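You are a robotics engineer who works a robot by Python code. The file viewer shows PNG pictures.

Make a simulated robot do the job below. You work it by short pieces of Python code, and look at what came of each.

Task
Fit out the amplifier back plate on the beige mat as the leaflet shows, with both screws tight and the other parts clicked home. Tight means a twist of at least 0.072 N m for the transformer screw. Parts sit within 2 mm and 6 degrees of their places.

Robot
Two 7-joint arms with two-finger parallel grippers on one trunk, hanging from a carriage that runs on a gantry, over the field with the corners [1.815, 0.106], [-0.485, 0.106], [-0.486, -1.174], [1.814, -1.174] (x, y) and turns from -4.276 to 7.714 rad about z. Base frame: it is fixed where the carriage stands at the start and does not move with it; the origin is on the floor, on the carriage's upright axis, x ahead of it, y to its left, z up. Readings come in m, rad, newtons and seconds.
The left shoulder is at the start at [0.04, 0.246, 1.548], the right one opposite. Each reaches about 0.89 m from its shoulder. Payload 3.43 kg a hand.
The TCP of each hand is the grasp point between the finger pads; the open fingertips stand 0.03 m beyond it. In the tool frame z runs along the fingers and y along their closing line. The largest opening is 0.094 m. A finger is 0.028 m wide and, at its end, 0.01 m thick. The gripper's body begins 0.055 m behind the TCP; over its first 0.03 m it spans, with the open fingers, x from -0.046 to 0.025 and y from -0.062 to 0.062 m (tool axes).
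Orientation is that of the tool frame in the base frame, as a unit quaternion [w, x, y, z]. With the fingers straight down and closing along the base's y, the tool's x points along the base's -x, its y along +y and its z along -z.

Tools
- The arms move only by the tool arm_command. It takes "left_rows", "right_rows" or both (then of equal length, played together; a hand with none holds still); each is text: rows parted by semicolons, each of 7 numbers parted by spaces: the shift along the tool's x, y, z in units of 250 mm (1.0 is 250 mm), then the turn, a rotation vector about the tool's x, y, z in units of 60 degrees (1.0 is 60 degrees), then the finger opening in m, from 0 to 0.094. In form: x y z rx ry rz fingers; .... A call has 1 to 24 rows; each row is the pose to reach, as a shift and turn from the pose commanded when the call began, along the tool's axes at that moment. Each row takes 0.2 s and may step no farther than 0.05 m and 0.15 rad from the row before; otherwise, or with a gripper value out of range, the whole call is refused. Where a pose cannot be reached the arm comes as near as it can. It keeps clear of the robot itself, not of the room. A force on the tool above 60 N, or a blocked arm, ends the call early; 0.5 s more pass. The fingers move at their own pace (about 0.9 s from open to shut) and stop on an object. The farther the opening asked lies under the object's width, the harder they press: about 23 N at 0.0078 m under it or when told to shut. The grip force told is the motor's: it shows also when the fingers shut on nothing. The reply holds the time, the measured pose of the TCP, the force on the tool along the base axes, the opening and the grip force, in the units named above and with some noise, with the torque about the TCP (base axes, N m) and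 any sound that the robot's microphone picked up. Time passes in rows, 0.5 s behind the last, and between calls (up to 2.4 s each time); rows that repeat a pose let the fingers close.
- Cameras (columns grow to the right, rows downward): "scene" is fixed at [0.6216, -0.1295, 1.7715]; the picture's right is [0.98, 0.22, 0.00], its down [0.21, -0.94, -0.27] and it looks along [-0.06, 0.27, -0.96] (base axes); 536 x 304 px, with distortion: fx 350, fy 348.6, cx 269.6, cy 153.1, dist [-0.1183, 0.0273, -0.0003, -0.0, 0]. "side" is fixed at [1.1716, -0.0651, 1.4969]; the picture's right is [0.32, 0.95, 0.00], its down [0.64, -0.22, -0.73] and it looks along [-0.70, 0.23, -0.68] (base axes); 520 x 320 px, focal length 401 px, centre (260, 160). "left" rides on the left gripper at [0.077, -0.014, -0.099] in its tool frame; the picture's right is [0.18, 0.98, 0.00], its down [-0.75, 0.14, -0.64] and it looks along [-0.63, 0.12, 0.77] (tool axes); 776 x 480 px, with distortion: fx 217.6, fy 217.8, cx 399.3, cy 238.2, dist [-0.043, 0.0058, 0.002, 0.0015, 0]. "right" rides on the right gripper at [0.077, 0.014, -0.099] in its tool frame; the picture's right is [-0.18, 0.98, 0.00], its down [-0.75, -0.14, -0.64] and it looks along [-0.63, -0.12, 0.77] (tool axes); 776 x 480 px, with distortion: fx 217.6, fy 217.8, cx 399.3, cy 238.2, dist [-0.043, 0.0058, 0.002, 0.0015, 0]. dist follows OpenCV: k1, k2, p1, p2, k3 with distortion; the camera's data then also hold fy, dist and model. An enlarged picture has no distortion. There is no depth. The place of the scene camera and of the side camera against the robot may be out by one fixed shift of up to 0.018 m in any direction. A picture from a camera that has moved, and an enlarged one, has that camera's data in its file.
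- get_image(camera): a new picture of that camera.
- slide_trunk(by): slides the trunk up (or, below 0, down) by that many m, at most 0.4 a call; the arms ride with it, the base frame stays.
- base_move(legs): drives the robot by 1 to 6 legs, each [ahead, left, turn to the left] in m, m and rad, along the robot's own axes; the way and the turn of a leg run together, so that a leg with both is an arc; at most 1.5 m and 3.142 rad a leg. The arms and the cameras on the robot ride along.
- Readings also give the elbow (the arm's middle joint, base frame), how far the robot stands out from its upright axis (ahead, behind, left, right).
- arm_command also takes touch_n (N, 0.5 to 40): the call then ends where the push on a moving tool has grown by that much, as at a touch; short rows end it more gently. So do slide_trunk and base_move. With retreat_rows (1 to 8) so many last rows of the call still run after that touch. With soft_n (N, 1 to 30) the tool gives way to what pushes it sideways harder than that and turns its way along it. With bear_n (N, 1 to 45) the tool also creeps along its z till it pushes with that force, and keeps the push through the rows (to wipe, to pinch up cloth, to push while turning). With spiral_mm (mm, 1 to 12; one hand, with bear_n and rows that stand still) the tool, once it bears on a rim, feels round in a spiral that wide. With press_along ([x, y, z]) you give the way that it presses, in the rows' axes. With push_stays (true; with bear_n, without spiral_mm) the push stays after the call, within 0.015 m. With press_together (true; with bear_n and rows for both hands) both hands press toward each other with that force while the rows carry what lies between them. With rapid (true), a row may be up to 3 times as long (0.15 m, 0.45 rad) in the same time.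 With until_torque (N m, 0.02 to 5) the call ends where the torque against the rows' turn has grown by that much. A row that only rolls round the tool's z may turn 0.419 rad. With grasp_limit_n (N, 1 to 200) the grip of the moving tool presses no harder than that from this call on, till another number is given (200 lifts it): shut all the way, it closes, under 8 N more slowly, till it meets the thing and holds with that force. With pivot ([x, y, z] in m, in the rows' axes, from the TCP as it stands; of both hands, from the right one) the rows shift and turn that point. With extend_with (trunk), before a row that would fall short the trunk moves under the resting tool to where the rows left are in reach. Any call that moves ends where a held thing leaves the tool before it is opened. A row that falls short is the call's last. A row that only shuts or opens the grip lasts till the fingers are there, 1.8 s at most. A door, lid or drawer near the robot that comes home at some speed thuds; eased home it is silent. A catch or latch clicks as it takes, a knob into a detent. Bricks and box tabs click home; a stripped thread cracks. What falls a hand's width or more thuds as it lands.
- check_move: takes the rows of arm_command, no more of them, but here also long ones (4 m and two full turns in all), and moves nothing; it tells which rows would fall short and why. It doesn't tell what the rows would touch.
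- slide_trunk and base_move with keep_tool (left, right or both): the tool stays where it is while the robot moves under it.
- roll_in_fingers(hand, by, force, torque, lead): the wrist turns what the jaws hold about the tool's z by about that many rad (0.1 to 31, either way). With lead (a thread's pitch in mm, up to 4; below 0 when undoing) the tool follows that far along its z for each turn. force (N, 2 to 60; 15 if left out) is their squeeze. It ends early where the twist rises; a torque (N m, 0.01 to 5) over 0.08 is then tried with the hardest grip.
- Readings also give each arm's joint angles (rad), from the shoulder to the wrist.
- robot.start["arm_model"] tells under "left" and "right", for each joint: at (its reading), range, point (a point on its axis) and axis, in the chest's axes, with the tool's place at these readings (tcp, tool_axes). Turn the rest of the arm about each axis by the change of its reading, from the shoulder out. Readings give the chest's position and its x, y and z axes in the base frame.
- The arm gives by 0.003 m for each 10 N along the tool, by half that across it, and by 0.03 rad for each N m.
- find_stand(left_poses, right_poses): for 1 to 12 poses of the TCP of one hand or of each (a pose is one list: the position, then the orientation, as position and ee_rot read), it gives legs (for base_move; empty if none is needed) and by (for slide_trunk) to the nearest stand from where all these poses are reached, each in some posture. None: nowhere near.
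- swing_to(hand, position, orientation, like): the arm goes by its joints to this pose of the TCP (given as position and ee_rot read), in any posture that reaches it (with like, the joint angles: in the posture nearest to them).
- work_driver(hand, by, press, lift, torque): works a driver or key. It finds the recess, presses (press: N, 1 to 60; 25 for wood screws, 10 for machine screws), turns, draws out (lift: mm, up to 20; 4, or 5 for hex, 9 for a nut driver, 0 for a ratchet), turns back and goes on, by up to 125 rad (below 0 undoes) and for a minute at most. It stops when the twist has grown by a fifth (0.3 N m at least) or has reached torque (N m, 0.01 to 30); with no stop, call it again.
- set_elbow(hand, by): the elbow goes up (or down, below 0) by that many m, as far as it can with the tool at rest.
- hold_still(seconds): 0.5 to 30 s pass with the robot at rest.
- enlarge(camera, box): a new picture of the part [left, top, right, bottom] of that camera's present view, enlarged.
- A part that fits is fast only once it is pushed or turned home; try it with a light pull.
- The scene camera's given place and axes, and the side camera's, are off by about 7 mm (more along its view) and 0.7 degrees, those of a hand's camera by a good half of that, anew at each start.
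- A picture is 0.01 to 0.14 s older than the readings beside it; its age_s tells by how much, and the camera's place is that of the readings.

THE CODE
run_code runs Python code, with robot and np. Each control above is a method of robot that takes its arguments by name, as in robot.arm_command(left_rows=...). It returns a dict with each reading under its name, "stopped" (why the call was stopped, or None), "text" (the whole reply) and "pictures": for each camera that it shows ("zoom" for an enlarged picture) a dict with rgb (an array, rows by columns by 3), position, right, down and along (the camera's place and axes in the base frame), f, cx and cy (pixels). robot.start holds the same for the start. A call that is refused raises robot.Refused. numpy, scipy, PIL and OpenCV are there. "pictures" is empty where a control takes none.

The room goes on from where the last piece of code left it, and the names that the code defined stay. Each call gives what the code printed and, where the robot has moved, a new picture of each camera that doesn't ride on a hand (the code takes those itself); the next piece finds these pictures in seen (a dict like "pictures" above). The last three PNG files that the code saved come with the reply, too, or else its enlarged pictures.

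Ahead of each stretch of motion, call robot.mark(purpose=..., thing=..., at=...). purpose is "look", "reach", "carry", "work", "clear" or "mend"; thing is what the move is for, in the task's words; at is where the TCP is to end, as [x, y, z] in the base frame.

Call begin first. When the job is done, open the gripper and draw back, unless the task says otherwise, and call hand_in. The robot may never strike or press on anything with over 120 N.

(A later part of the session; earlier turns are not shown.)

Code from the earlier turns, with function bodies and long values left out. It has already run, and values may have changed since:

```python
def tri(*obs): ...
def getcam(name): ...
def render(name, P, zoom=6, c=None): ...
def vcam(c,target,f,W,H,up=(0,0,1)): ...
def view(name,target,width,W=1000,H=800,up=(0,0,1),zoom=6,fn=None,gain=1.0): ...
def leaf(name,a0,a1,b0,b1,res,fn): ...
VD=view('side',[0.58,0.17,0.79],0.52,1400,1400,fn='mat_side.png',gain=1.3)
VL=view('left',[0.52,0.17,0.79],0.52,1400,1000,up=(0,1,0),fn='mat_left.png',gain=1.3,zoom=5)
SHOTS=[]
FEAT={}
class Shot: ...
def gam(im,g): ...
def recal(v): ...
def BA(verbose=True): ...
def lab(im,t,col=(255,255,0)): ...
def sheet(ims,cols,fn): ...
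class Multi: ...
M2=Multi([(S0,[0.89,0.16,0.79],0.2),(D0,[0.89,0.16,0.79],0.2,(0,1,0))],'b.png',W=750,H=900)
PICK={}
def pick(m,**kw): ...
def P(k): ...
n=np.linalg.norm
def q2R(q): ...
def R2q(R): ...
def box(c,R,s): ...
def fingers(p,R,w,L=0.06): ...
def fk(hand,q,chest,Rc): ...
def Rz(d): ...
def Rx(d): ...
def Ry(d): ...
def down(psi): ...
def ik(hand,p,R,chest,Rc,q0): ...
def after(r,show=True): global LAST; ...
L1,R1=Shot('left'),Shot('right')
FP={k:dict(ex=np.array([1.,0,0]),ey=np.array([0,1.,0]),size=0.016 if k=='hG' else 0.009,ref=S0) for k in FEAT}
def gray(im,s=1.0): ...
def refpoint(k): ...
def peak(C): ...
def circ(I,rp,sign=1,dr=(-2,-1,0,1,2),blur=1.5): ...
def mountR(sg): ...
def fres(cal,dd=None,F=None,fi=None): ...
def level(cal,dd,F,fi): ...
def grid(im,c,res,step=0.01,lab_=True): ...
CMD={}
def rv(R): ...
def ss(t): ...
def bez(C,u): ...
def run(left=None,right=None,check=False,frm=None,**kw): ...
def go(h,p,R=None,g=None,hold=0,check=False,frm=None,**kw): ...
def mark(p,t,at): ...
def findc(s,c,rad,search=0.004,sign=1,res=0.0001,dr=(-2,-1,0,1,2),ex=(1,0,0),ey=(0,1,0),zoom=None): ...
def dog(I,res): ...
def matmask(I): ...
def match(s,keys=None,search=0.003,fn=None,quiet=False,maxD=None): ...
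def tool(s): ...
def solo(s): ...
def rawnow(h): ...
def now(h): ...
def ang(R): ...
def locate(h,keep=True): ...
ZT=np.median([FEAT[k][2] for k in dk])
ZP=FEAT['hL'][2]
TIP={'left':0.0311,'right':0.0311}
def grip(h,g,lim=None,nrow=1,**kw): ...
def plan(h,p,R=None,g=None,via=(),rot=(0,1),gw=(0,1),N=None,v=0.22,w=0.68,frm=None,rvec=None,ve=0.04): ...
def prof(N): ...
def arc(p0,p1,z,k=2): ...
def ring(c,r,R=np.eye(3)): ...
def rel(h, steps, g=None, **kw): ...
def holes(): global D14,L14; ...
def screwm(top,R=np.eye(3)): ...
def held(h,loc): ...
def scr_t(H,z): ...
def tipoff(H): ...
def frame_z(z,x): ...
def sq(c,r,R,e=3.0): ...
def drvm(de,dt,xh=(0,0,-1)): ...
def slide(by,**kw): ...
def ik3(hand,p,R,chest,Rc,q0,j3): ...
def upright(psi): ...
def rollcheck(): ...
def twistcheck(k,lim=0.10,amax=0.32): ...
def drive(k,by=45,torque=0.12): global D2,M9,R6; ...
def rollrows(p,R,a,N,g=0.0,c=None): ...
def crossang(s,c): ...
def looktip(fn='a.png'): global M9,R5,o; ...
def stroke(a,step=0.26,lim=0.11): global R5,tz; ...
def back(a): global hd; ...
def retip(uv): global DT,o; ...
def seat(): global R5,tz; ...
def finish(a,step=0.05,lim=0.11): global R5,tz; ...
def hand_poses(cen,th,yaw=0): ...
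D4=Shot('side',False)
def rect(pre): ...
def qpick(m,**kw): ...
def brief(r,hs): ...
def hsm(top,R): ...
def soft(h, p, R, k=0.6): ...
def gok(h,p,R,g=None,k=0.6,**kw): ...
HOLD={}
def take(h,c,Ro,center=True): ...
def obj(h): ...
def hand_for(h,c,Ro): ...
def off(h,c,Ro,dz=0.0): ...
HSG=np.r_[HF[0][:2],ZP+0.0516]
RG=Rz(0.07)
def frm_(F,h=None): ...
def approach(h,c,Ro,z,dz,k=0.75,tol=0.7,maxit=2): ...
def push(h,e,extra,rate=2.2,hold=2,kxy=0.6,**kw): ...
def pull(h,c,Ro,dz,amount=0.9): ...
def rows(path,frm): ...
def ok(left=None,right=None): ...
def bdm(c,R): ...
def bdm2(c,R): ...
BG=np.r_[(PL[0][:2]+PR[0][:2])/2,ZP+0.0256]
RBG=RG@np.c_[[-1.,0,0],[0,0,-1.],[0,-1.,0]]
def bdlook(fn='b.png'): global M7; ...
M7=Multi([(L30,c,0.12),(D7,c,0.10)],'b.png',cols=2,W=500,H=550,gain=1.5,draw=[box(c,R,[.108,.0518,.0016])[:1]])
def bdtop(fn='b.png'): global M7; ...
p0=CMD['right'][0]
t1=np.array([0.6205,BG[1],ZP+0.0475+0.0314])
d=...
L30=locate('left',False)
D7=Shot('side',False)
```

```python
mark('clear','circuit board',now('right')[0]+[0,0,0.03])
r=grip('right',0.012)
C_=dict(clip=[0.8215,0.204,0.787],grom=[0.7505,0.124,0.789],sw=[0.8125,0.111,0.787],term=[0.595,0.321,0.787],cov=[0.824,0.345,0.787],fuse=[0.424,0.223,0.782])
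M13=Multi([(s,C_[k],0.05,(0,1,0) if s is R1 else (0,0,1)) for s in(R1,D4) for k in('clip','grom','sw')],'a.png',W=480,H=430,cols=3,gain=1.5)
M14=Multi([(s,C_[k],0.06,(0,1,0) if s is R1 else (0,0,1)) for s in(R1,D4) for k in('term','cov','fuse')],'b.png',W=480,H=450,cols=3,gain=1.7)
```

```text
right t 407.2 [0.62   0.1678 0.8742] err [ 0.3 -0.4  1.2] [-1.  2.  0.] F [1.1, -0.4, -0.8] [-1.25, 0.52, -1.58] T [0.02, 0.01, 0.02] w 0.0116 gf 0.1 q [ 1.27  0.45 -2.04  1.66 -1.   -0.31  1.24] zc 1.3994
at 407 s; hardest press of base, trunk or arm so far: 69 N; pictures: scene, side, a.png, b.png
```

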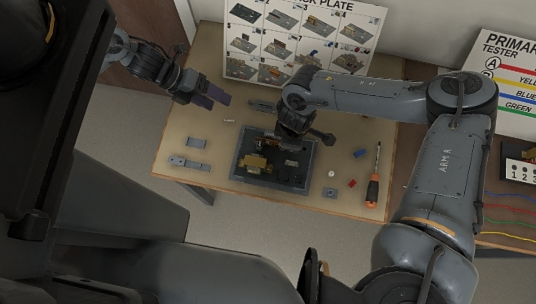

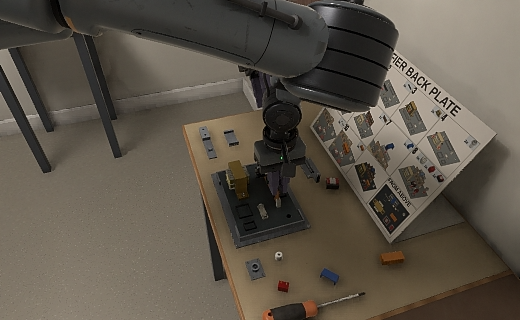

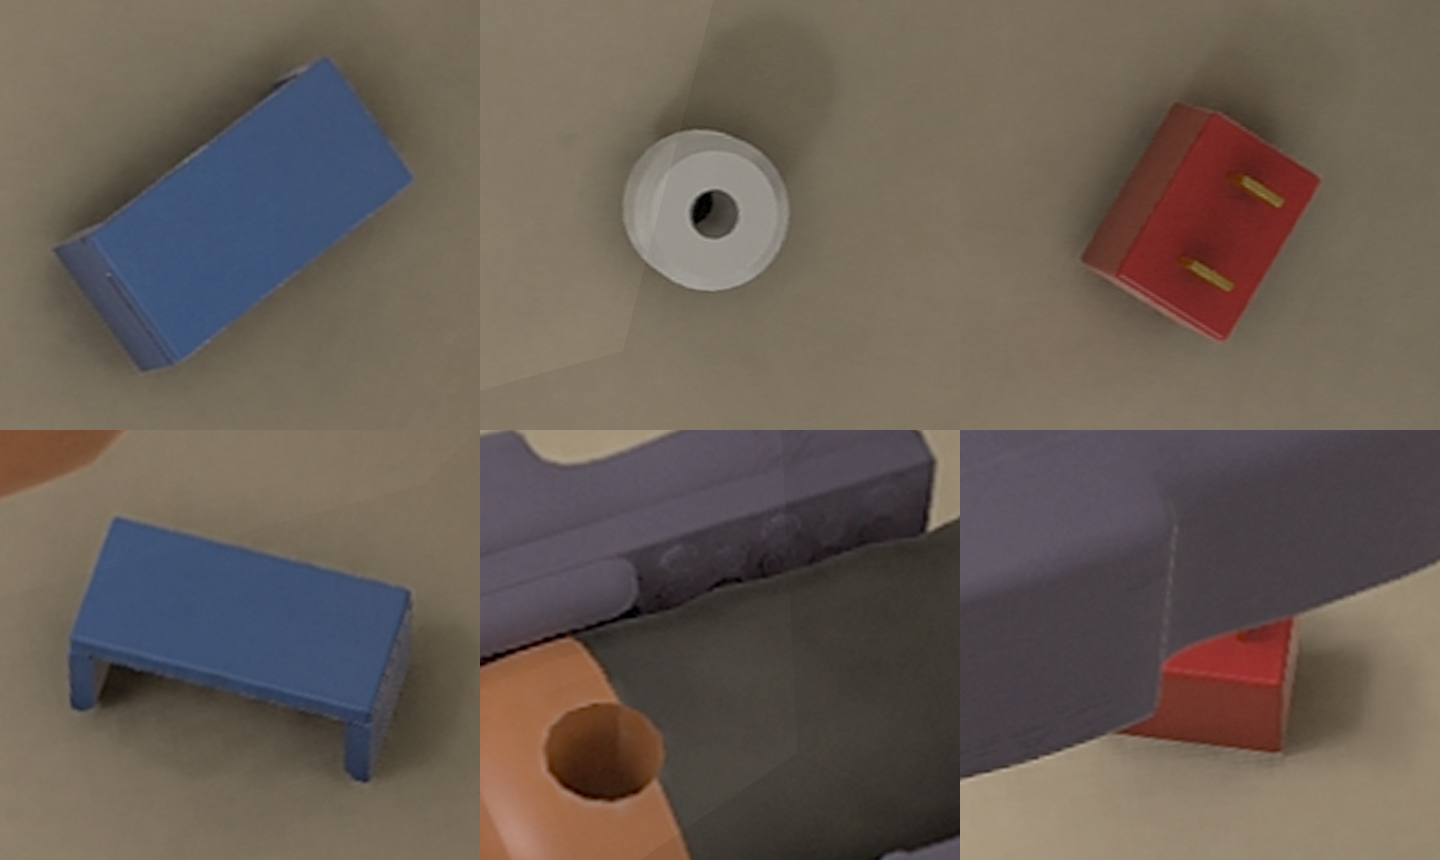

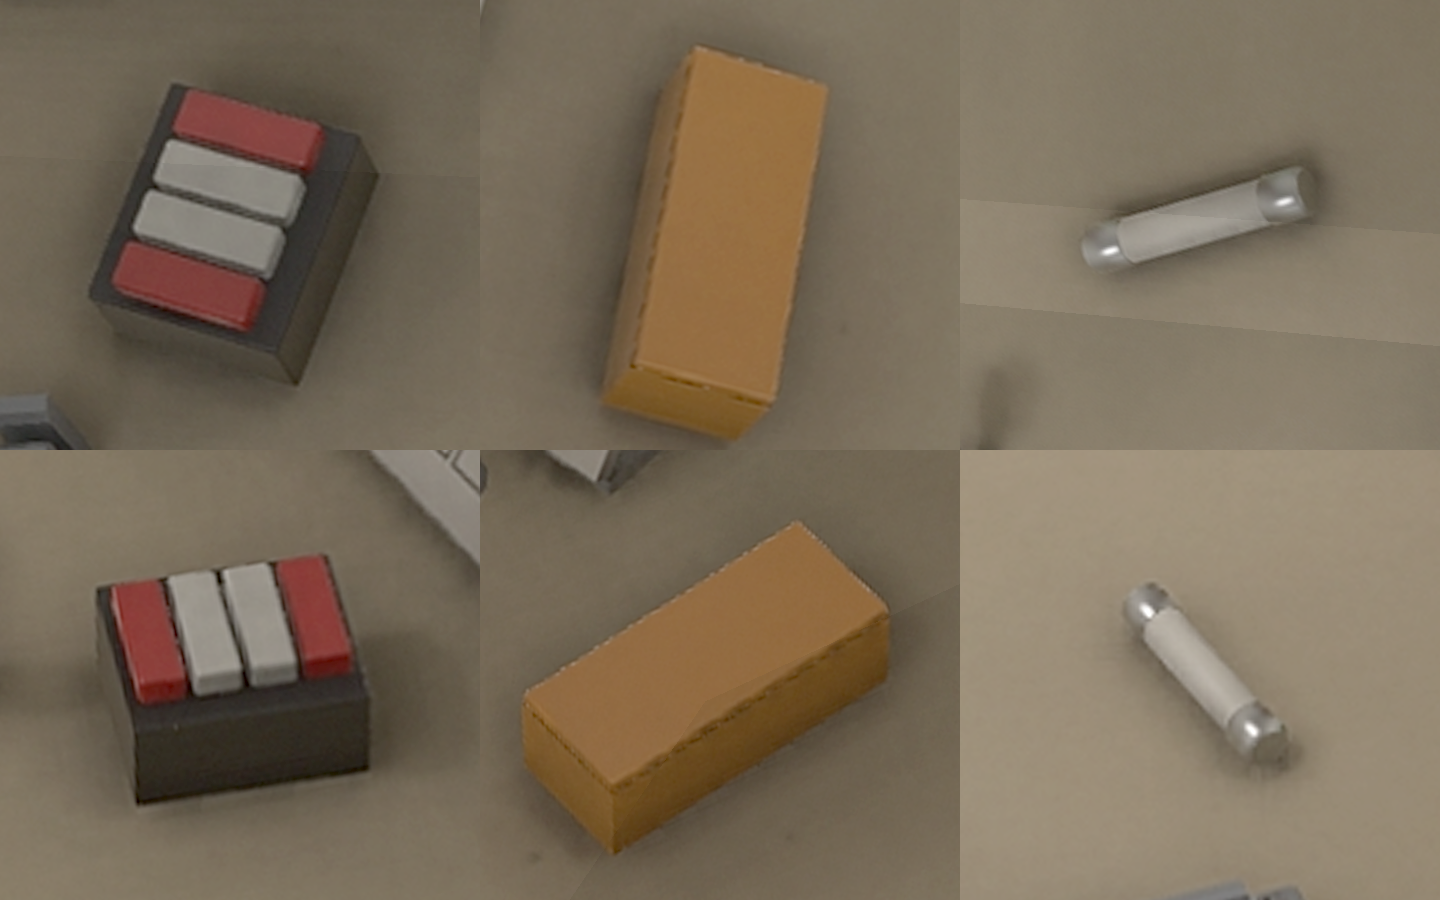

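```python
qpick(M13,cl_fl=[(178,363),(72,637)],cl_fr=[(413,179),(370,713)],cl_br=[(326,57),(410,590)],cl_bl=[(93,232),(116,516)])
qpick(M14,te_fl=[(278,348),(135,725)],te_fr=[(360,135),(368,692)],te_br=[(172,84),(328,557)],te_bl=[(89,297),(97,588)],
 cv_fl=[(774,401),(614,789)],cv_fr=[(828,86),(889,609)],cv_br=[(696,45),(796,521)],cv_bl=[(634,364),(524,697)],fu_l=[(1086,251),(1141,597)],fu_r=[(1303,191),(1271,745)])
CL=rect('cl'); TE=rect('te'); CV=rect('cv')
class Fixed:
    def __init__(s,p): s.p=p
    def tri(s,*a): return s.p,[0]
for k,a,b in(('fl',(1224,341),(858,696)),('fr',(1320,178),(894,635)),('br',(1214,111),(858,612)),('bl',(1117,275),(821,673))):
    p,e=tri(M13.ob(a),M2.ob(b)); PICK['sw_'+k]=(Fixed(p),[]); print(e,end='')
SW=rect('sw')
GRM,e=tri(M13.ob((714,214)),(recal(VD),(740,1057)),(recal(VL),(1256,568))); print(GRM,e,GRM[2]-ZT)
fl_,fr_=P('fu_l'),P('fu_r'); FU=(fl_+fr_)/2; FUy=np.degrees(np.arctan2(*(fr_-fl_)[[1,0]])); print(fl_,fr_,n(fr_-fl_),FUy)
print('clip inner',[np.round(Rz(-CL[1])@(M13.hitp(u,P('cl_fl'),Rz(CL[1])[:,1])-CL[0])*1e3,1) for u in((94,657),(347,722),(92,700),(344,768),(73,707),(366,781))])
def topbox(top,R,s): return box(np.array(top)-np.asarray(R)@[0,0,s[2]/2],R,s)
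def hover(h,name,top,yaw,size,psi,depth,g,z,clear=0.008,rot=(0.1,0.85),gw=(0.15,1)):
    global M7
    tg=np.array(top)+[0,0,TIP[h]-depth]; hi=np.array(top)+[0,0,TIP[h]+clear]; p0=now(h)[0]
    pa=plan(h,hi,down(psi),g,via=arc(p0,hi,z,3),rot=rot,gw=gw)
    assert ok(**{h:pa}); mark('reach',name,tg); r=run(**{h:pa}); s=locate(h); D=Shot('side',False)
    w=max(0.045,1.6*max(size)); c=np.array(top)-[0,0,size[2]/2]
    M7=Multi([(s,c,w),(D,c,w)],'b.png',cols=2,W=480,H=400,gain=1.6,draw=[topbox(top,Rz(yaw),size)]); return tg
CLS=[CL[2],CL[3],CL[0][2]-ZT]
tg=hover('right','blue clip',CL[0],CL[1],CLS,CL[1]+90,0.006,0.046,0.91)
```

```text
max pick err 0.3
max pick err 0.3
cl [0.8213 0.2043 0.7925] size 32.0 x 15.7 yaw 37.34  over plate -2.0 over mat 13.6
te [0.5943 0.3202 0.7931] size 29.6 x 26.1 yaw 69.17  over plate -1.5 over mat 14.2
cv [0.8237 0.3429 0.7934] size 43.7 x 17.9 yaw 80.40  over plate -1.1 over mat 14.5
[0.2, 0.2][0.1, 0.1][0.0, 0.0][0.2, 0.2]sw [0.8129 0.1104 0.7927] size 19.3 x 13.5 yaw 57.49  over plate -1.9 over mat 13.8
[0.7487 0.1247 0.7967] [0.0, 0.0, 0.0] 0.017829081613004227
[0.4069 0.2211 0.7817] [0.439  0.2265 0.7818] 0.032505453972374906 9.562988627494617
clip inner [array([-13.6,  -7.9,  -2.5]), array([13.7, -7.9, -2.7]), array([-13.9,  -7.9, -11.2]), array([ 13.5,  -7.9, -12. ]), array([-16.1,  -7.9, -13.6]), array([ 15.9,  -7.9, -13.5])]
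right t 410.3 [0.8218 0.204  0.8324] err [ 0.5 -0.3  0.5] [-3.  4.  8.] F [0.4, 0.9, -0.1]  T [0.01, 0.02, 0.0] w 0.0456 gf 0.1 q [ 1.17  0.84 -1.98  1.5  -0.84 -0.21  1.59] zc 1.3988
 loc right 10 j_br j_fr hG g_bl g_br g_fl d27 d31 d38 d46 max 0.18 d [-2.2  1.3 -0.4  0.2  1.3  0.6] sd [0.06 0.08 0.07]
 true [0.8219 0.205  0.8323] psi 127.79 tilt [-0.1  -0.24] vs est [0.6 0.6 0.5] [-4.2  1.8  7.9]
at 410 s; hardest press of base, trunk or arm so far: 69 N; pictures: scene, side, b.png
```

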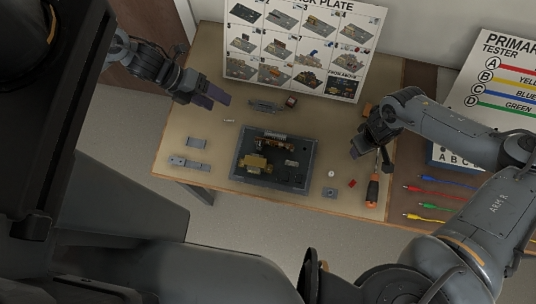

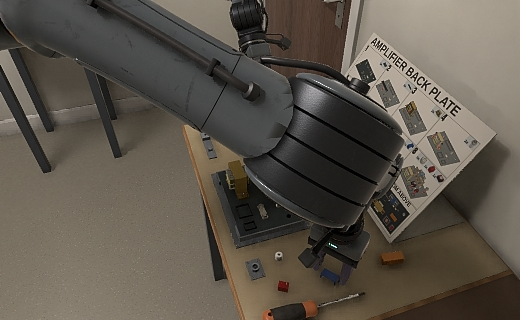

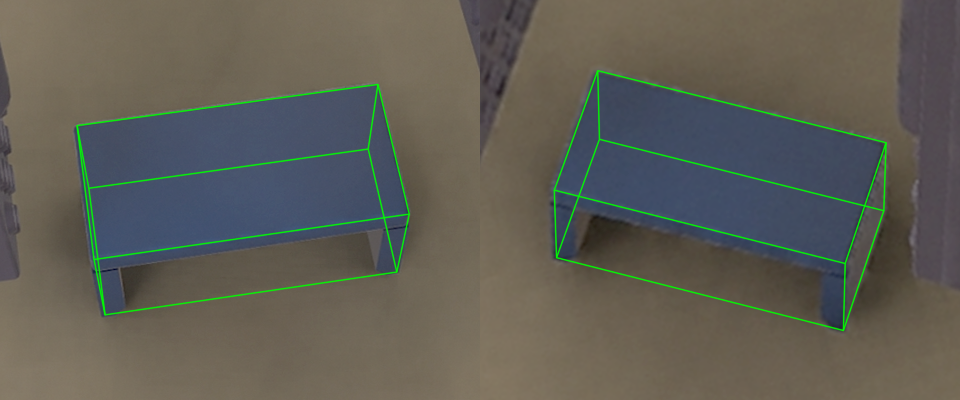

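```python
def grasp(h,top,yaw,tg,psi,width,lim=200,ztol=None):
    r=gok(h,tg,down(psi),v=0.035,ve=0.02); assert n(r[h+'_wrist_force'])<3.5
    if ztol:
        locate(h,False); d=(tg-now(h)[0])*1e3
        if abs(d[2])>ztol: rel(h,[0.8*d])
    r=grip(h,0.0,lim); s=locate(h); assert abs(r[h+'_grip_width']-width)<0.003
    take(h,top,Rz(yaw)); return s
def carry(h,name,goal,Rg,size,above,z,rot=(0.1,0.85),extra=()):
    global M7
    t1,Rt=hand_for(h,goal+[0,0,above],Rg); p0=now(h)[0]; f=soft(h,t1,Rt)
    pa=plan(h,t1,Rt,via=arc(p0,t1,z,3),rot=rot,v=0.2,ve=0.025,frm=f); pa+=[pa[-1]]
    assert ok(**{h:pa}); mark('carry',name,hand_for(h,goal,Rg)[0]); r=run(**{h:pa},frm={h:f})
    s=locate(h); e=off(h,goal,Rg,size[2]); look2(h,s,size,extra); return e
def look2(h,s,size,extra=(),goal=None):
    global M7
    c,R=goal or obj(h); w=max(0.05,1.7*max(size)); t=c-[0,0,size[2]*0.8]
    M7=Multi([(s,t,w),(Shot('side',False),t,w)],'b.png',cols=2,W=520,H=480,gain=1.7,draw=[topbox(c,R,size),list(extra)])
s=grasp('right',CL[0],CL[1],tg+[0,0,0.0005],CL[1]+90,0.032,ztol=0.8)
CLG=np.array([BG[0],(BG[1]-0.0008+HSG[1]+0.009)/2,ZP+0.0518+0.002]); RCG=Rz(90.07)
e=carry('right','blue clip',CLG,RCG,CLS,0.017,0.925)
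```

```text
right t 411.3 [0.8203 0.2049 0.8198] err [-1.   0.6  1.4] [-3. -6. -1.] F [0.1, -0.1, -0.7]  T [0.0, 0.01, -0.01] w 0.0456 gf 0.1 q [ 1.14  0.82 -1.98  1.46 -0.82 -0.22  1.59] zc 1.3988
 loc right 8 j_br hG g_bl g_br g_fl d31 d38 d46 max 0.19 d [-1.   0.3  0.7 -0.3  0.3  0.2] sd [0.06 0.08 0.08]
 true [0.8209 0.2051 0.8197] psi 127.30 tilt [ 0.42 -0.15] vs est [-0.4  0.8  1.3] [-2.7 -7.3 -0.7]
right t 411.7 [0.8223 0.2051 0.8179] err [ 1.2  0.6 -0.7] [-1.  2. -0.] F [-0.3, -0.1, -0.7]  T [0.01, 0.0, 0.0] w 0.0456 gf 0.0 q [ 1.14  0.82 -1.98  1.46 -0.82 -0.22  1.59] zc 1.3988
right t 413.0 [0.8213 0.2047 0.8182] err [ 0.1  0.2 -0.5] [7. 2. 0.] F [0.2, 0.4, -0.4] [-0.15, -0.06, -0.05] T [0.02, -0.02, 0.03] w 0.0318 gf 23.2 q [ 1.14  0.82 -1.98  1.46 -0.81 -0.22  1.59] zc 1.3988
 loc right 7 j_br hG g_bl g_br g_fl d38 d46 max 0.21 d [-0.5  0.8 -0.1 -0.3  1.1  0.5] sd [0.07 0.08 0.09]
 true [0.8216 0.2055 0.8187] psi 127.30 tilt [0.35 0.26] vs est [0.4 1.  0. ] [7.2 1.3 0.1]
  in tool [ 0.71  1.19 26.17]
right t 416.6 [0.5727 0.18   0.8914] err [ 1.  -0.8 -0.2] [-1.  8. -4.] F [0.5, -1.0, -0.7]  T [0.01, -0.01, -0.01] w 0.0318 gf 23.2 q [ 1.29  0.34 -1.99  1.61 -1.06 -0.28  1.3 ] zc 1.399
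 loc right 15 j_bl hG s_bl s_br s_fr lf1 lf2 lf3 lf4 lf10 d28 d42 d54 d55 d99 max 0.33 d [-0.8  1.7  0.6 -0.9  0.8 -0.6] sd [0.06 0.06 0.07]
 true [0.5736 0.1806 0.8917] psi 179.82 tilt [-0.4   0.01] vs est [ 1.9 -0.2  0.2] [ 0.2  7.1 -4.4]
  part off [ 1.64 -0.23 17.18] rot [ 0.01  0.41 -0.25]
at 417 s; hardest press of base, trunk or arm so far: 69 N; pictures: scene, side, b.png
```

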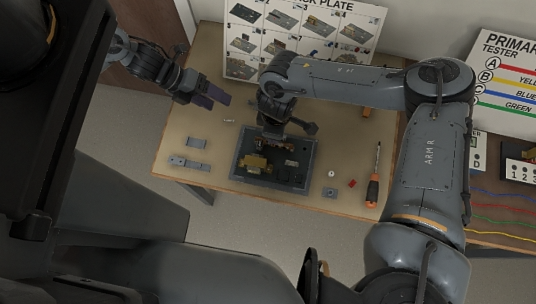

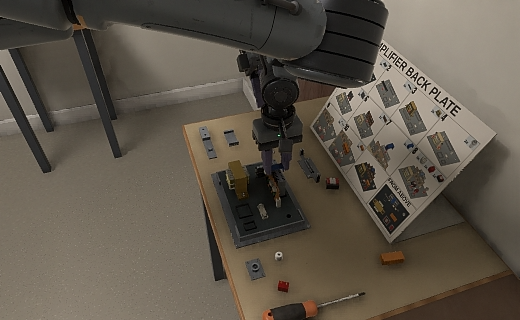

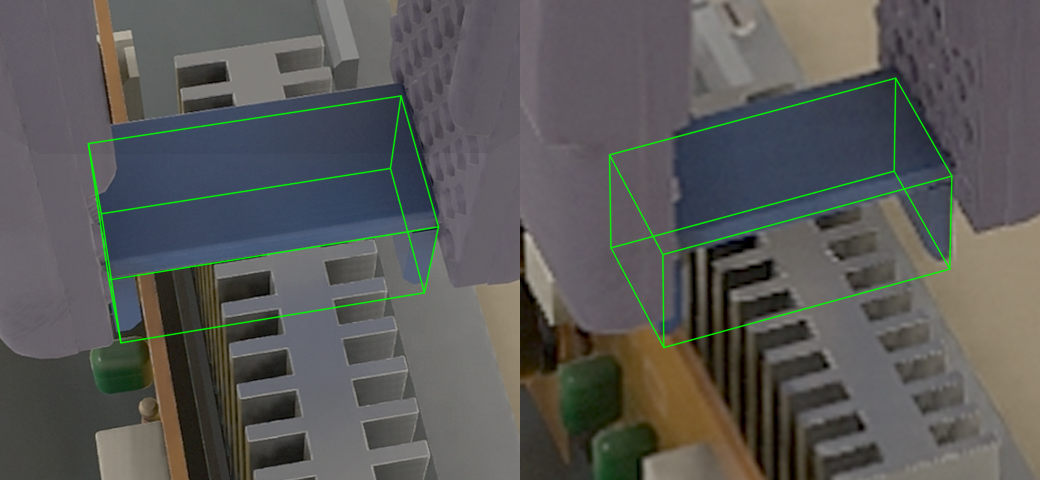

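```python
R13=SHOTS[-1]; L30=locate('left',False); c,R=obj('right'); t=c-[0,0,.008]
M7=Multi([(R13,t,0.045),(L30,t,0.045)],'b.png',cols=2,W=650,H=560,gain=1.8,draw=[topbox(c,R,CLS),hsm(HSG,RG)[:1]])
```

```text
loc left 24 j_bl j_br hG s_bl s_br s_fl s_fr g_br b_l b_r lf5 lf6 d2 d26 d27 d28 d31 d38 d42 d44 d46 d47 d54 d99 max 0.29 d [-2.2 -0.9 -0.6  0.5 -0.5 -0.3] sd [0.07 0.1  0.09]
 true [0.3997 0.2116 0.9512] psi -89.93 tilt [40.48 -0.03] vs est [ 0.5  0.3 -0.1] [ 0.  -0.4 -0. ]
at 417 s; hardest press of base, trunk or arm so far: 69 N; pictures: b.png
```

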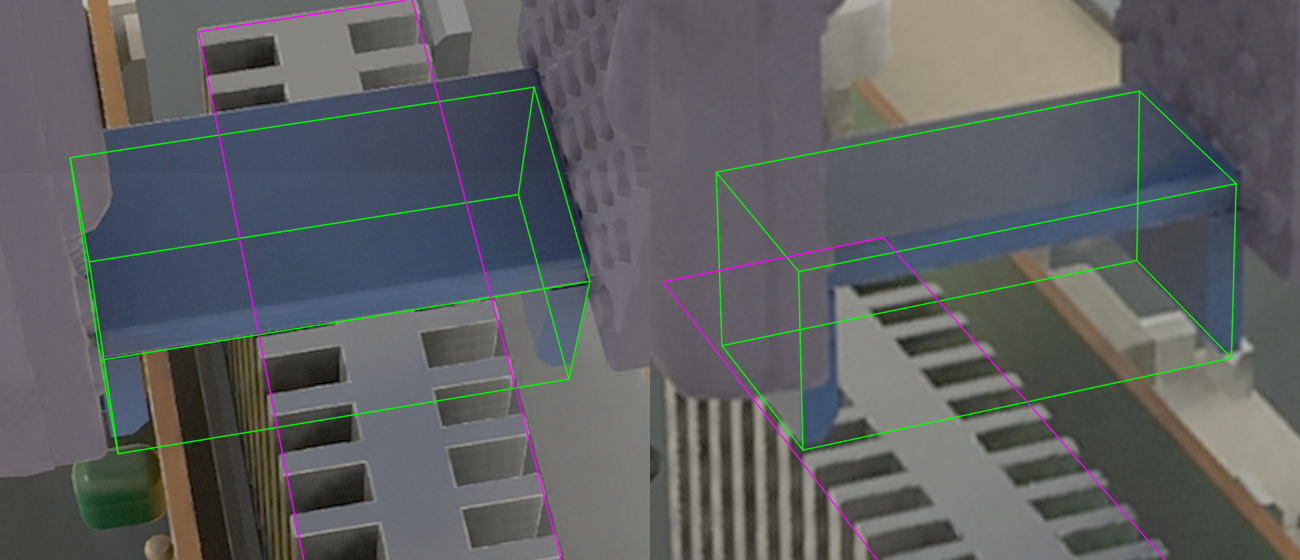

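```python
HOLD['right'][0][:]+=[-0.0008,0.0001,-0.00105]
def fit(h,name,goal,Rg,size,zin,extra=1.5,tol=0.7):
    s,e=approach(h,goal,Rg,zin,size[2],tol=tol)
    if n(e[:2])>tol+0.15: look2(h,s,size); return False
    mark('work',name,hand_for(h,goal,Rg)[0])
    r=push(h,e,extra); s=locate(h,False); e=off(h,goal,Rg,size[2]); snap='snap' in r['text'] or 'click' in r['text']
    if snap: r,s,e=pull(h,goal,Rg,size[2],0.9)
    look2(h,s,size,goal=(goal,Rg)); return snap
print(fit('right','blue clip',CLG,RCG,CLS,0.0135))
```

```text
right t 417.5 [0.5724 0.1794 0.8869] err [-0.1 -1.5 -0.1] [ 0. -1.  5.] F [-0.4, 0.5, -0.4]  T [-0.02, -0.01, -0.01] w 0.0318 gf 23.0 q [ 1.28  0.32 -1.99  1.59 -1.06 -0.28  1.3 ] zc 1.399
 loc right 14 j_bl hG s_bl s_br s_fr lf2 lf3 lf4 lf10 d28 d42 d54 d55 d99 max 0.35 d [-0.6  0.8  0.2 -0.6 -0.3  0.1] sd [0.06 0.06 0.07]
 true [0.5725 0.1798 0.8867] psi -179.66 tilt [0.11 0.06] vs est [ 0.  -1.1 -0.3] [ 1.1 -1.9  4.7]
  part off [ 0.12 -1.04 13.22] rot [ 0.06 -0.11  0.27]
right t 418.1 [0.572  0.1813 0.8871] err [-0.5  0.3  0.7] [-1.  1. -3.] F [0.0, 0.1, 0.1]  T [0.03, 0.01, -0.02] w 0.0318 gf 22.6 q [ 1.28  0.32 -1.99  1.58 -1.06 -0.28  1.3 ] zc 1.399
 loc right 14 j_bl hG s_bl s_br s_fr lf2 lf3 lf4 lf10 d28 d42 d54 d55 d99 max 0.31 d [-1.7  2.9  2.1 -0.1  0.4 -0.1] sd [0.06 0.06 0.07]
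 true [0.5723 0.1816 0.8866] psi 179.85 tilt [0.1  0.08] vs est [-0.2  0.7  0.3] [ 1.3 -1.6 -3.8]
  part off [-0.1   0.76 13.16] rot [ 0.08 -0.09 -0.22]
right t 420.2 [0.5722 0.1804 0.8747] err [-0.2 -0.7  2.7] [-3. -0.  1.] F [1.3, -1.6, 7.2] [1.66, -2.37, 6.36] T [-0.03, -0.02, 0.02] w 0.0318 gf 23.2 q [ 1.26  0.31 -2.    1.55 -1.04 -0.28  1.28] zc 1.3991
  >> heard: snap
 loc right 14 j_bl hG s_bl s_br s_fr lf2 lf3 lf4 lf10 d28 d42 d54 d55 d99 max 0.23 d [-1.3  2.2  2.1 -0.4  0.5  0.5] sd [0.06 0.06 0.07]
 true [0.5727 0.1807 0.8747] psi 179.92 tilt [0.22 0.  ] vs est [ 0.3 -0.5  2.8] [-1.3 -2.3  1.1]
  part off [ 0.33 -0.23  1.26] rot [ 0.   -0.22 -0.15]
right t 421.1 [0.5722 0.1804 0.8747] err [-0.5 -0.3 -3.4] [-2.  1. -1.] F [2.1, -1.0, -3.6] [1.44, -0.76, -2.5] T [-0.02, -0.04, -0.04] w 0.0318 gf 22.7 q [ 1.26  0.31 -2.    1.55 -1.04 -0.28  1.28] zc 1.399
 loc right 14 j_bl hG s_bl s_br s_fr lf2 lf3 lf4 lf10 d28 d42 d54 d55 d99 max 0.20 d [-1.2  2.3  2.1 -0.5  0.5  0.6] sd [0.06 0.06 0.07]
 true [0.5726 0.1807 0.8747] psi 179.86 tilt [0.25 0.02] vs est [0.4 0.3 0. ] [ 2.2 -1.9  0. ]
  part off [ 0.32 -0.24  1.25] rot [ 0.02 -0.25 -0.21]
True
at 421 s; hardest press of base, trunk or arm so far: 69 N; pictures: scene, side, b.png
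```

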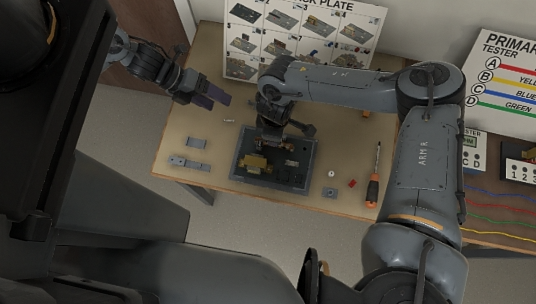

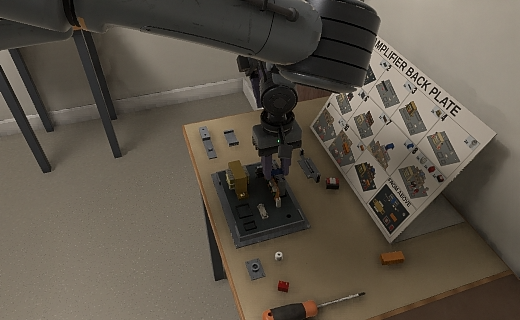

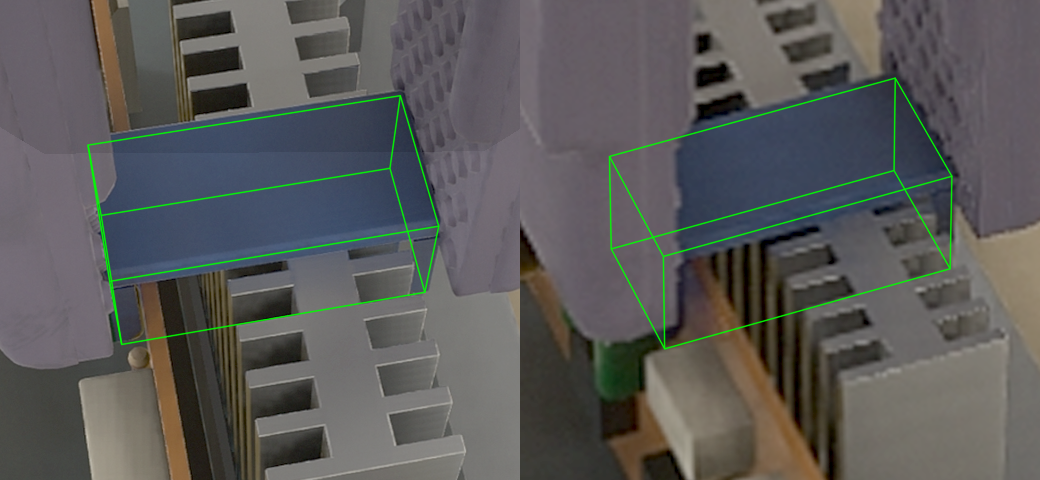

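```python
mark('clear','blue clip',now('right')[0]+[0,0,0.03])
r=grip('right',0.041)
GS=[0.0164,0.0164,0.0178]
tg=hover('right','white grommet',GRM,0,GS,180,0.0095,0.030,0.915,gw=(0.3,1))
def grm(top,R=np.eye(3)):
    top=np.array(top); z=np.asarray(R)[:,2]; return [ring(top,.0025,R),ring(top-z*.002,.0082,R),ring(top-z*.0118,.0082,R),ring(top-z*.0178,.0046,R)]
M7.show('b.png',draw=[grm(GRM)])
```

```text
right t 422.0 [0.5708 0.1808 0.8757] err [-1.8  0.2  1. ] [-1.  3.  1.] F [0.7, 0.5, 0.9] [0.95, -0.2, -1.93] T [0.01, -0.01, 0.01] w 0.0406 gf 0.0 q [ 1.26  0.31 -2.    1.56 -1.05 -0.28  1.28] zc 1.3991
right t 424.9 [0.7471 0.1255 0.8352] err [-1.5  0.8 -0.9] [-2.  8. -0.] F [0.2, 0.2, 0.1]  T [0.01, -0.01, -0.03] w 0.0297 gf 0.0 q [ 1.22  0.77 -2.15  1.78 -0.79 -0.39  0.97] zc 1.3984
 loc right 18 j_br j_fr g_bl g_br g_fl g_fr lf4 lf5 lf6 lf7 d23 d26 d27 d28 d31 d42 d44 d46 max 0.08 d [-2.4  1.5  1.9  0.1  0.7 -0.3] sd [0.06 0.05 0.09]
 true [0.7477 0.1256 0.8359] psi 179.96 tilt [-0.33 -0.02] vs est [-0.9  0.9 -0.2] [-0.4  5.7 -0.7]
at 425 s; hardest press of base, trunk or arm so far: 69 N; pictures: scene, side, b.png
```

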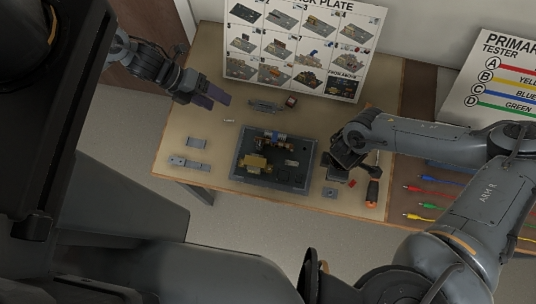

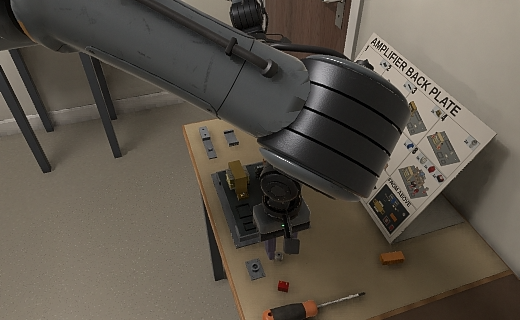

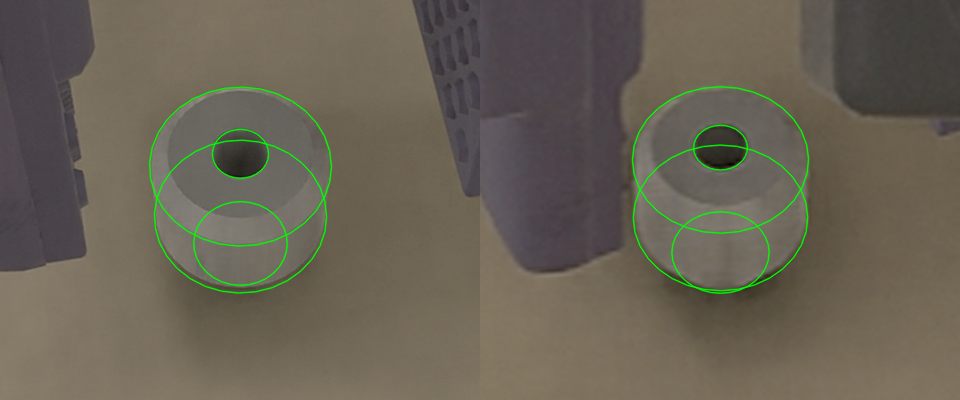

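```python
import inspect
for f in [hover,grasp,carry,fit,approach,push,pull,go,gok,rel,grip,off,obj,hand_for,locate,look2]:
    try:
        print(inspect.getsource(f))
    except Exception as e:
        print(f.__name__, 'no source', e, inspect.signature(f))
print(tg, GRM, GS, FEAT['hG'])
print(list(FP.keys()) if isinstance(FP,dict) else FP)
```

```text
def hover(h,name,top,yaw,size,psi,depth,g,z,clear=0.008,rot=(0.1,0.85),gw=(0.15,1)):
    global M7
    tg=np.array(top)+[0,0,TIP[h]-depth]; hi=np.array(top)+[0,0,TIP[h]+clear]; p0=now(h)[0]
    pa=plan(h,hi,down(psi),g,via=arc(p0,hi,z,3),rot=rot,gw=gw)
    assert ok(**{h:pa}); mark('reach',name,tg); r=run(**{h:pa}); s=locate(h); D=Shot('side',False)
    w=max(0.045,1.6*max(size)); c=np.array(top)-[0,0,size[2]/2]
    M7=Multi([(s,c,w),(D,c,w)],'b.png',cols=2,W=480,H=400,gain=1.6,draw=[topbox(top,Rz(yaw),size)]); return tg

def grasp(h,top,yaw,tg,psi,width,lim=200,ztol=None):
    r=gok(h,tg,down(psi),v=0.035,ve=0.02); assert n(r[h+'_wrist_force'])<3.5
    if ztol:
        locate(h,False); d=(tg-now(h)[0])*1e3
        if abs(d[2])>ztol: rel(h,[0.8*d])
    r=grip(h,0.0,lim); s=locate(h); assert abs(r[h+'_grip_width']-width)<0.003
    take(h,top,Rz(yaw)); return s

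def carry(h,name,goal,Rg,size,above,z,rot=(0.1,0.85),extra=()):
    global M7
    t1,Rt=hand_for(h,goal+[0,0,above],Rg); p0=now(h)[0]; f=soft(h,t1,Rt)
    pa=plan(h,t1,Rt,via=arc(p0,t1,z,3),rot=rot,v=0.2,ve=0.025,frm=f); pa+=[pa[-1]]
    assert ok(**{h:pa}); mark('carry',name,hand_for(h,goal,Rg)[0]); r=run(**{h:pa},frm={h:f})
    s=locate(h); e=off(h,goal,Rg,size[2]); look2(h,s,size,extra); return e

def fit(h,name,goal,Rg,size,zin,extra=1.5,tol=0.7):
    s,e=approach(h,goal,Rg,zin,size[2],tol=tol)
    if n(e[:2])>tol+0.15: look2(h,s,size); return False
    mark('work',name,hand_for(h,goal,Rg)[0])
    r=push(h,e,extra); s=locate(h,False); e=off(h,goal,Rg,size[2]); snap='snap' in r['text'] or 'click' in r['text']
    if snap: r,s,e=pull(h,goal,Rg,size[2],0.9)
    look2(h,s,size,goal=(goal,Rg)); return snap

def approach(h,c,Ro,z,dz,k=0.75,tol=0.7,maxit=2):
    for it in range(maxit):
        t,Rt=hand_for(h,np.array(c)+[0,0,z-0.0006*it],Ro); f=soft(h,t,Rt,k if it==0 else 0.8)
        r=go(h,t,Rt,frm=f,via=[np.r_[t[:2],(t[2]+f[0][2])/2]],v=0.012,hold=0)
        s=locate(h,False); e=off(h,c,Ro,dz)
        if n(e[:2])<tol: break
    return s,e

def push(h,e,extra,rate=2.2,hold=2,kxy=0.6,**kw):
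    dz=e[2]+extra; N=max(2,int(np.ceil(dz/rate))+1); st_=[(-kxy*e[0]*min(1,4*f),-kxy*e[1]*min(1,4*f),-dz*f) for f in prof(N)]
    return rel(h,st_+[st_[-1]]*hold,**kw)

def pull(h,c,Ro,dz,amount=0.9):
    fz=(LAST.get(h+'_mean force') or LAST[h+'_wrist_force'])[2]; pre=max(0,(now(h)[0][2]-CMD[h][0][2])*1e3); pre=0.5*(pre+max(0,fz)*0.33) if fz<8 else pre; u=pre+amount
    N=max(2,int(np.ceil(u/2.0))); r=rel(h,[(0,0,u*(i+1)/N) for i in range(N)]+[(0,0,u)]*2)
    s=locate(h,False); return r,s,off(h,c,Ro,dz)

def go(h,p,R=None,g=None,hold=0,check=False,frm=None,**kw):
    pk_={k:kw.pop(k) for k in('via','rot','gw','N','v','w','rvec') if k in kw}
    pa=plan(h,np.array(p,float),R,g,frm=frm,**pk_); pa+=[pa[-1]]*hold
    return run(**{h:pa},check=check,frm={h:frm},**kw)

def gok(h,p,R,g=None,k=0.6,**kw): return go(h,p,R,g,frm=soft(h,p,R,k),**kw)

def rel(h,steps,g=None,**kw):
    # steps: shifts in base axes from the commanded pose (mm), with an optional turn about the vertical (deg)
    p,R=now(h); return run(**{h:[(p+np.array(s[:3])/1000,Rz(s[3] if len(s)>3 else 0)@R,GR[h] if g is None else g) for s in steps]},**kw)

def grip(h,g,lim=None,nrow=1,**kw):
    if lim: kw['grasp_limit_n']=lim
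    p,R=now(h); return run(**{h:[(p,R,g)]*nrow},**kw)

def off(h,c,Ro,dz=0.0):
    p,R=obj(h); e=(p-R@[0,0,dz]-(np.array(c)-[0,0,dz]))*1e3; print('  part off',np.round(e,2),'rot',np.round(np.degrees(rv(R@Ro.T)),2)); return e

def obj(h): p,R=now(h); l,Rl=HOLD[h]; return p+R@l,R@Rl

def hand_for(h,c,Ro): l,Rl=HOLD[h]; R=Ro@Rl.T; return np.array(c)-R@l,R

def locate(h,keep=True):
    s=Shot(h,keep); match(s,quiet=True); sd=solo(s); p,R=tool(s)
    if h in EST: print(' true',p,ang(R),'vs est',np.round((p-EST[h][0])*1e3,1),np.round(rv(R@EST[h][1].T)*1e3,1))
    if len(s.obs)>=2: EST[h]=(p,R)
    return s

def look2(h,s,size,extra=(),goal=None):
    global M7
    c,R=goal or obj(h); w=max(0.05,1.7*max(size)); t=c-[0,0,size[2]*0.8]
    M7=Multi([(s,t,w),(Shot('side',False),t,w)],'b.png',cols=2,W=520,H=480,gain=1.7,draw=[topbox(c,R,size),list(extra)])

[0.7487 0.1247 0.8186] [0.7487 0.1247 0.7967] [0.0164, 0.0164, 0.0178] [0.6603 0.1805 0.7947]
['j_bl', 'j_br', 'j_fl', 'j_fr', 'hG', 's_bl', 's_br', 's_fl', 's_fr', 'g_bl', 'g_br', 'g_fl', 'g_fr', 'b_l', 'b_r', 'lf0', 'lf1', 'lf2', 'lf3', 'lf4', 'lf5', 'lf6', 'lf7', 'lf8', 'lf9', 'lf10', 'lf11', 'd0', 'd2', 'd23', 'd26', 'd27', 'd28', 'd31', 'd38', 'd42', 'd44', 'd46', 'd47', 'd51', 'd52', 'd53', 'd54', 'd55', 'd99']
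at 425 s; hardest press of base, trunk or arm so far: 69 N; pictures: none, as the robot has not moved
```

```python
from PIL import Image
for c in ['right','left','side']:
    r=robot.get_image(camera=c); Image.fromarray(r['pictures'][c]['rgb']).save(c+'.png')
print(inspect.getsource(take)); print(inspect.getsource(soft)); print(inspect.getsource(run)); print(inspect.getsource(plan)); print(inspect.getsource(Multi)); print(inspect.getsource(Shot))
```

```text
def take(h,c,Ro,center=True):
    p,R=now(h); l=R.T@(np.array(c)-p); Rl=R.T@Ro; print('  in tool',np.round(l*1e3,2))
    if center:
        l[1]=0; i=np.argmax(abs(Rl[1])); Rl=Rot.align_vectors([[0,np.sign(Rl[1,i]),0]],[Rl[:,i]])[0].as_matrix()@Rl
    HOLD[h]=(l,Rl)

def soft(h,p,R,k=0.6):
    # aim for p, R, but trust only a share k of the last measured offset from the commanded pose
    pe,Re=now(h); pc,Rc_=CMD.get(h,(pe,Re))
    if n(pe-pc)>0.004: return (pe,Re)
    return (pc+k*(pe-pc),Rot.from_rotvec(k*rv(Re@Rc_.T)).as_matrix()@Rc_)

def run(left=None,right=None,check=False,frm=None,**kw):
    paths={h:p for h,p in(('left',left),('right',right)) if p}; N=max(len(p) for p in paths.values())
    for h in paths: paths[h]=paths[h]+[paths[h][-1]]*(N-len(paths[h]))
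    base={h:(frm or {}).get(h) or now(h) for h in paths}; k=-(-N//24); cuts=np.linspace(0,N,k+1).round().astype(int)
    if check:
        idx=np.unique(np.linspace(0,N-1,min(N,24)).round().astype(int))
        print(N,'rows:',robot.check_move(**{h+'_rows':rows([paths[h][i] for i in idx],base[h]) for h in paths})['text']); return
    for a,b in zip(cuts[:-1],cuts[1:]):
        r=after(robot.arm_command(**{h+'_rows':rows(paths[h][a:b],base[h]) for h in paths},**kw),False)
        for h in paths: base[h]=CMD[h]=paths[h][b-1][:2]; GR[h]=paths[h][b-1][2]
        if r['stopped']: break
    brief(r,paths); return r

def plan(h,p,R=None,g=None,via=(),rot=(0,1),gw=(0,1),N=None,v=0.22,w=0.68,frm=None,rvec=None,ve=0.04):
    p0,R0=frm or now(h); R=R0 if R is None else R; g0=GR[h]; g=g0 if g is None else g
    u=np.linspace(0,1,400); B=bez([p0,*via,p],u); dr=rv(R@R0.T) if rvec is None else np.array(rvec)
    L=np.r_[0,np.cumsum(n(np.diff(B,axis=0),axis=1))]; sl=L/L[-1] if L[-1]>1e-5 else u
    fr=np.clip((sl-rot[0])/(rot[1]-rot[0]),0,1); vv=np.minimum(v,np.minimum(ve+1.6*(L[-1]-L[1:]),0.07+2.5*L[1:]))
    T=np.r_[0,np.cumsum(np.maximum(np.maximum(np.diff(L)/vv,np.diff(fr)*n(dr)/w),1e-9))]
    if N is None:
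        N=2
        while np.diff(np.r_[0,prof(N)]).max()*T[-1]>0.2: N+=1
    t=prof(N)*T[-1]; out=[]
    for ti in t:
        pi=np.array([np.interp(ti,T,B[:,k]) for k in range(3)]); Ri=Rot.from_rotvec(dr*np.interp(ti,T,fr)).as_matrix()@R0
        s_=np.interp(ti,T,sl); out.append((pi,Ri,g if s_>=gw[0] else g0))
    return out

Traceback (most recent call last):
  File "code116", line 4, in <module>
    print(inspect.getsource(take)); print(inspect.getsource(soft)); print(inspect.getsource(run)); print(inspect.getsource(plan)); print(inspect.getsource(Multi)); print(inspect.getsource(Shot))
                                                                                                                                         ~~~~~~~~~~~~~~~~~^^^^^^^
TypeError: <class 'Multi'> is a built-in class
at 425 s; hardest press of base, trunk or arm so far: 69 N; pictures: right.png, left.png, side.png
```

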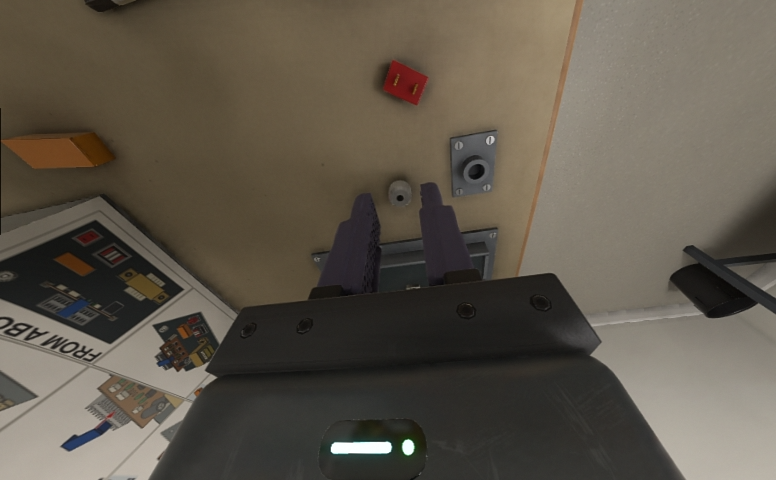

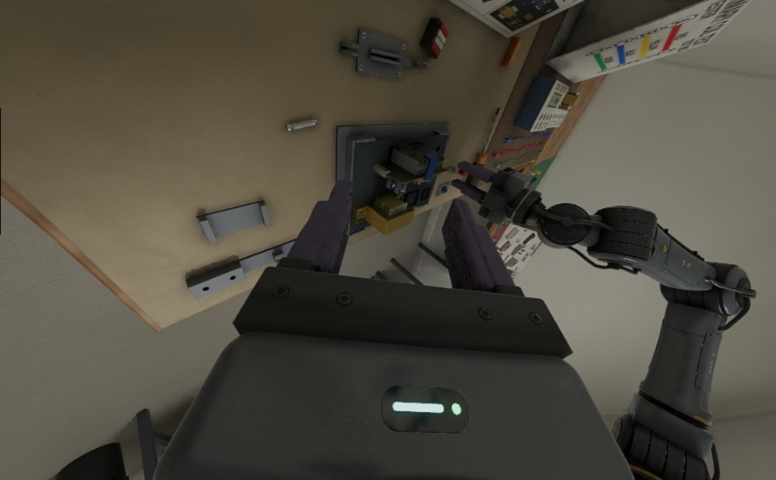

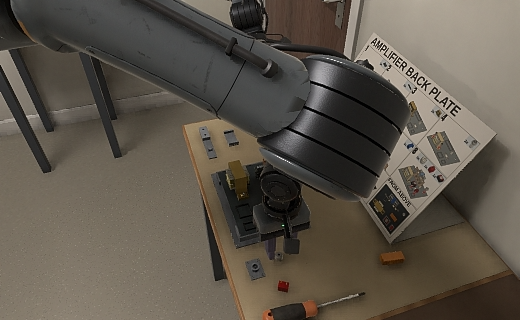

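```python
r=robot.enlarge(camera='right',box=[0,190,250,400]); Image.fromarray(r['pictures']['zoom']['rgb']).rotate(150,expand=True,resample=Image.BICUBIC).save('a.png')
r=robot.enlarge(camera='side',box=[370,120,480,245]); im=Image.fromarray(r['pictures']['zoom']['rgb']); print(im.size); im.resize((im.width*2,im.height*2),Image.BICUBIC).save('b.png')
r=robot.enlarge(camera='right',box=[350,50,510,220]); Image.fromarray(r['pictures']['zoom']['rgb']).save('c.png')
import os; print([f for f in os.listdir('.') if f.endswith('png')])
```

```text
(520, 320)
['mat_scene.png', 'leaf_side.png', 'a.png', 'leaf_scene.png', 'mat_side.png', 'c.png', 'mat_right.png', 'z0.png', 'l0.png', 'left.png', 'r0.png', 'mat_left.png', 'side.png', 'b.png', 'right.png']
at 425 s; hardest press of base, trunk or arm so far: 69 N; pictures: a.png, b.png, c.png
```

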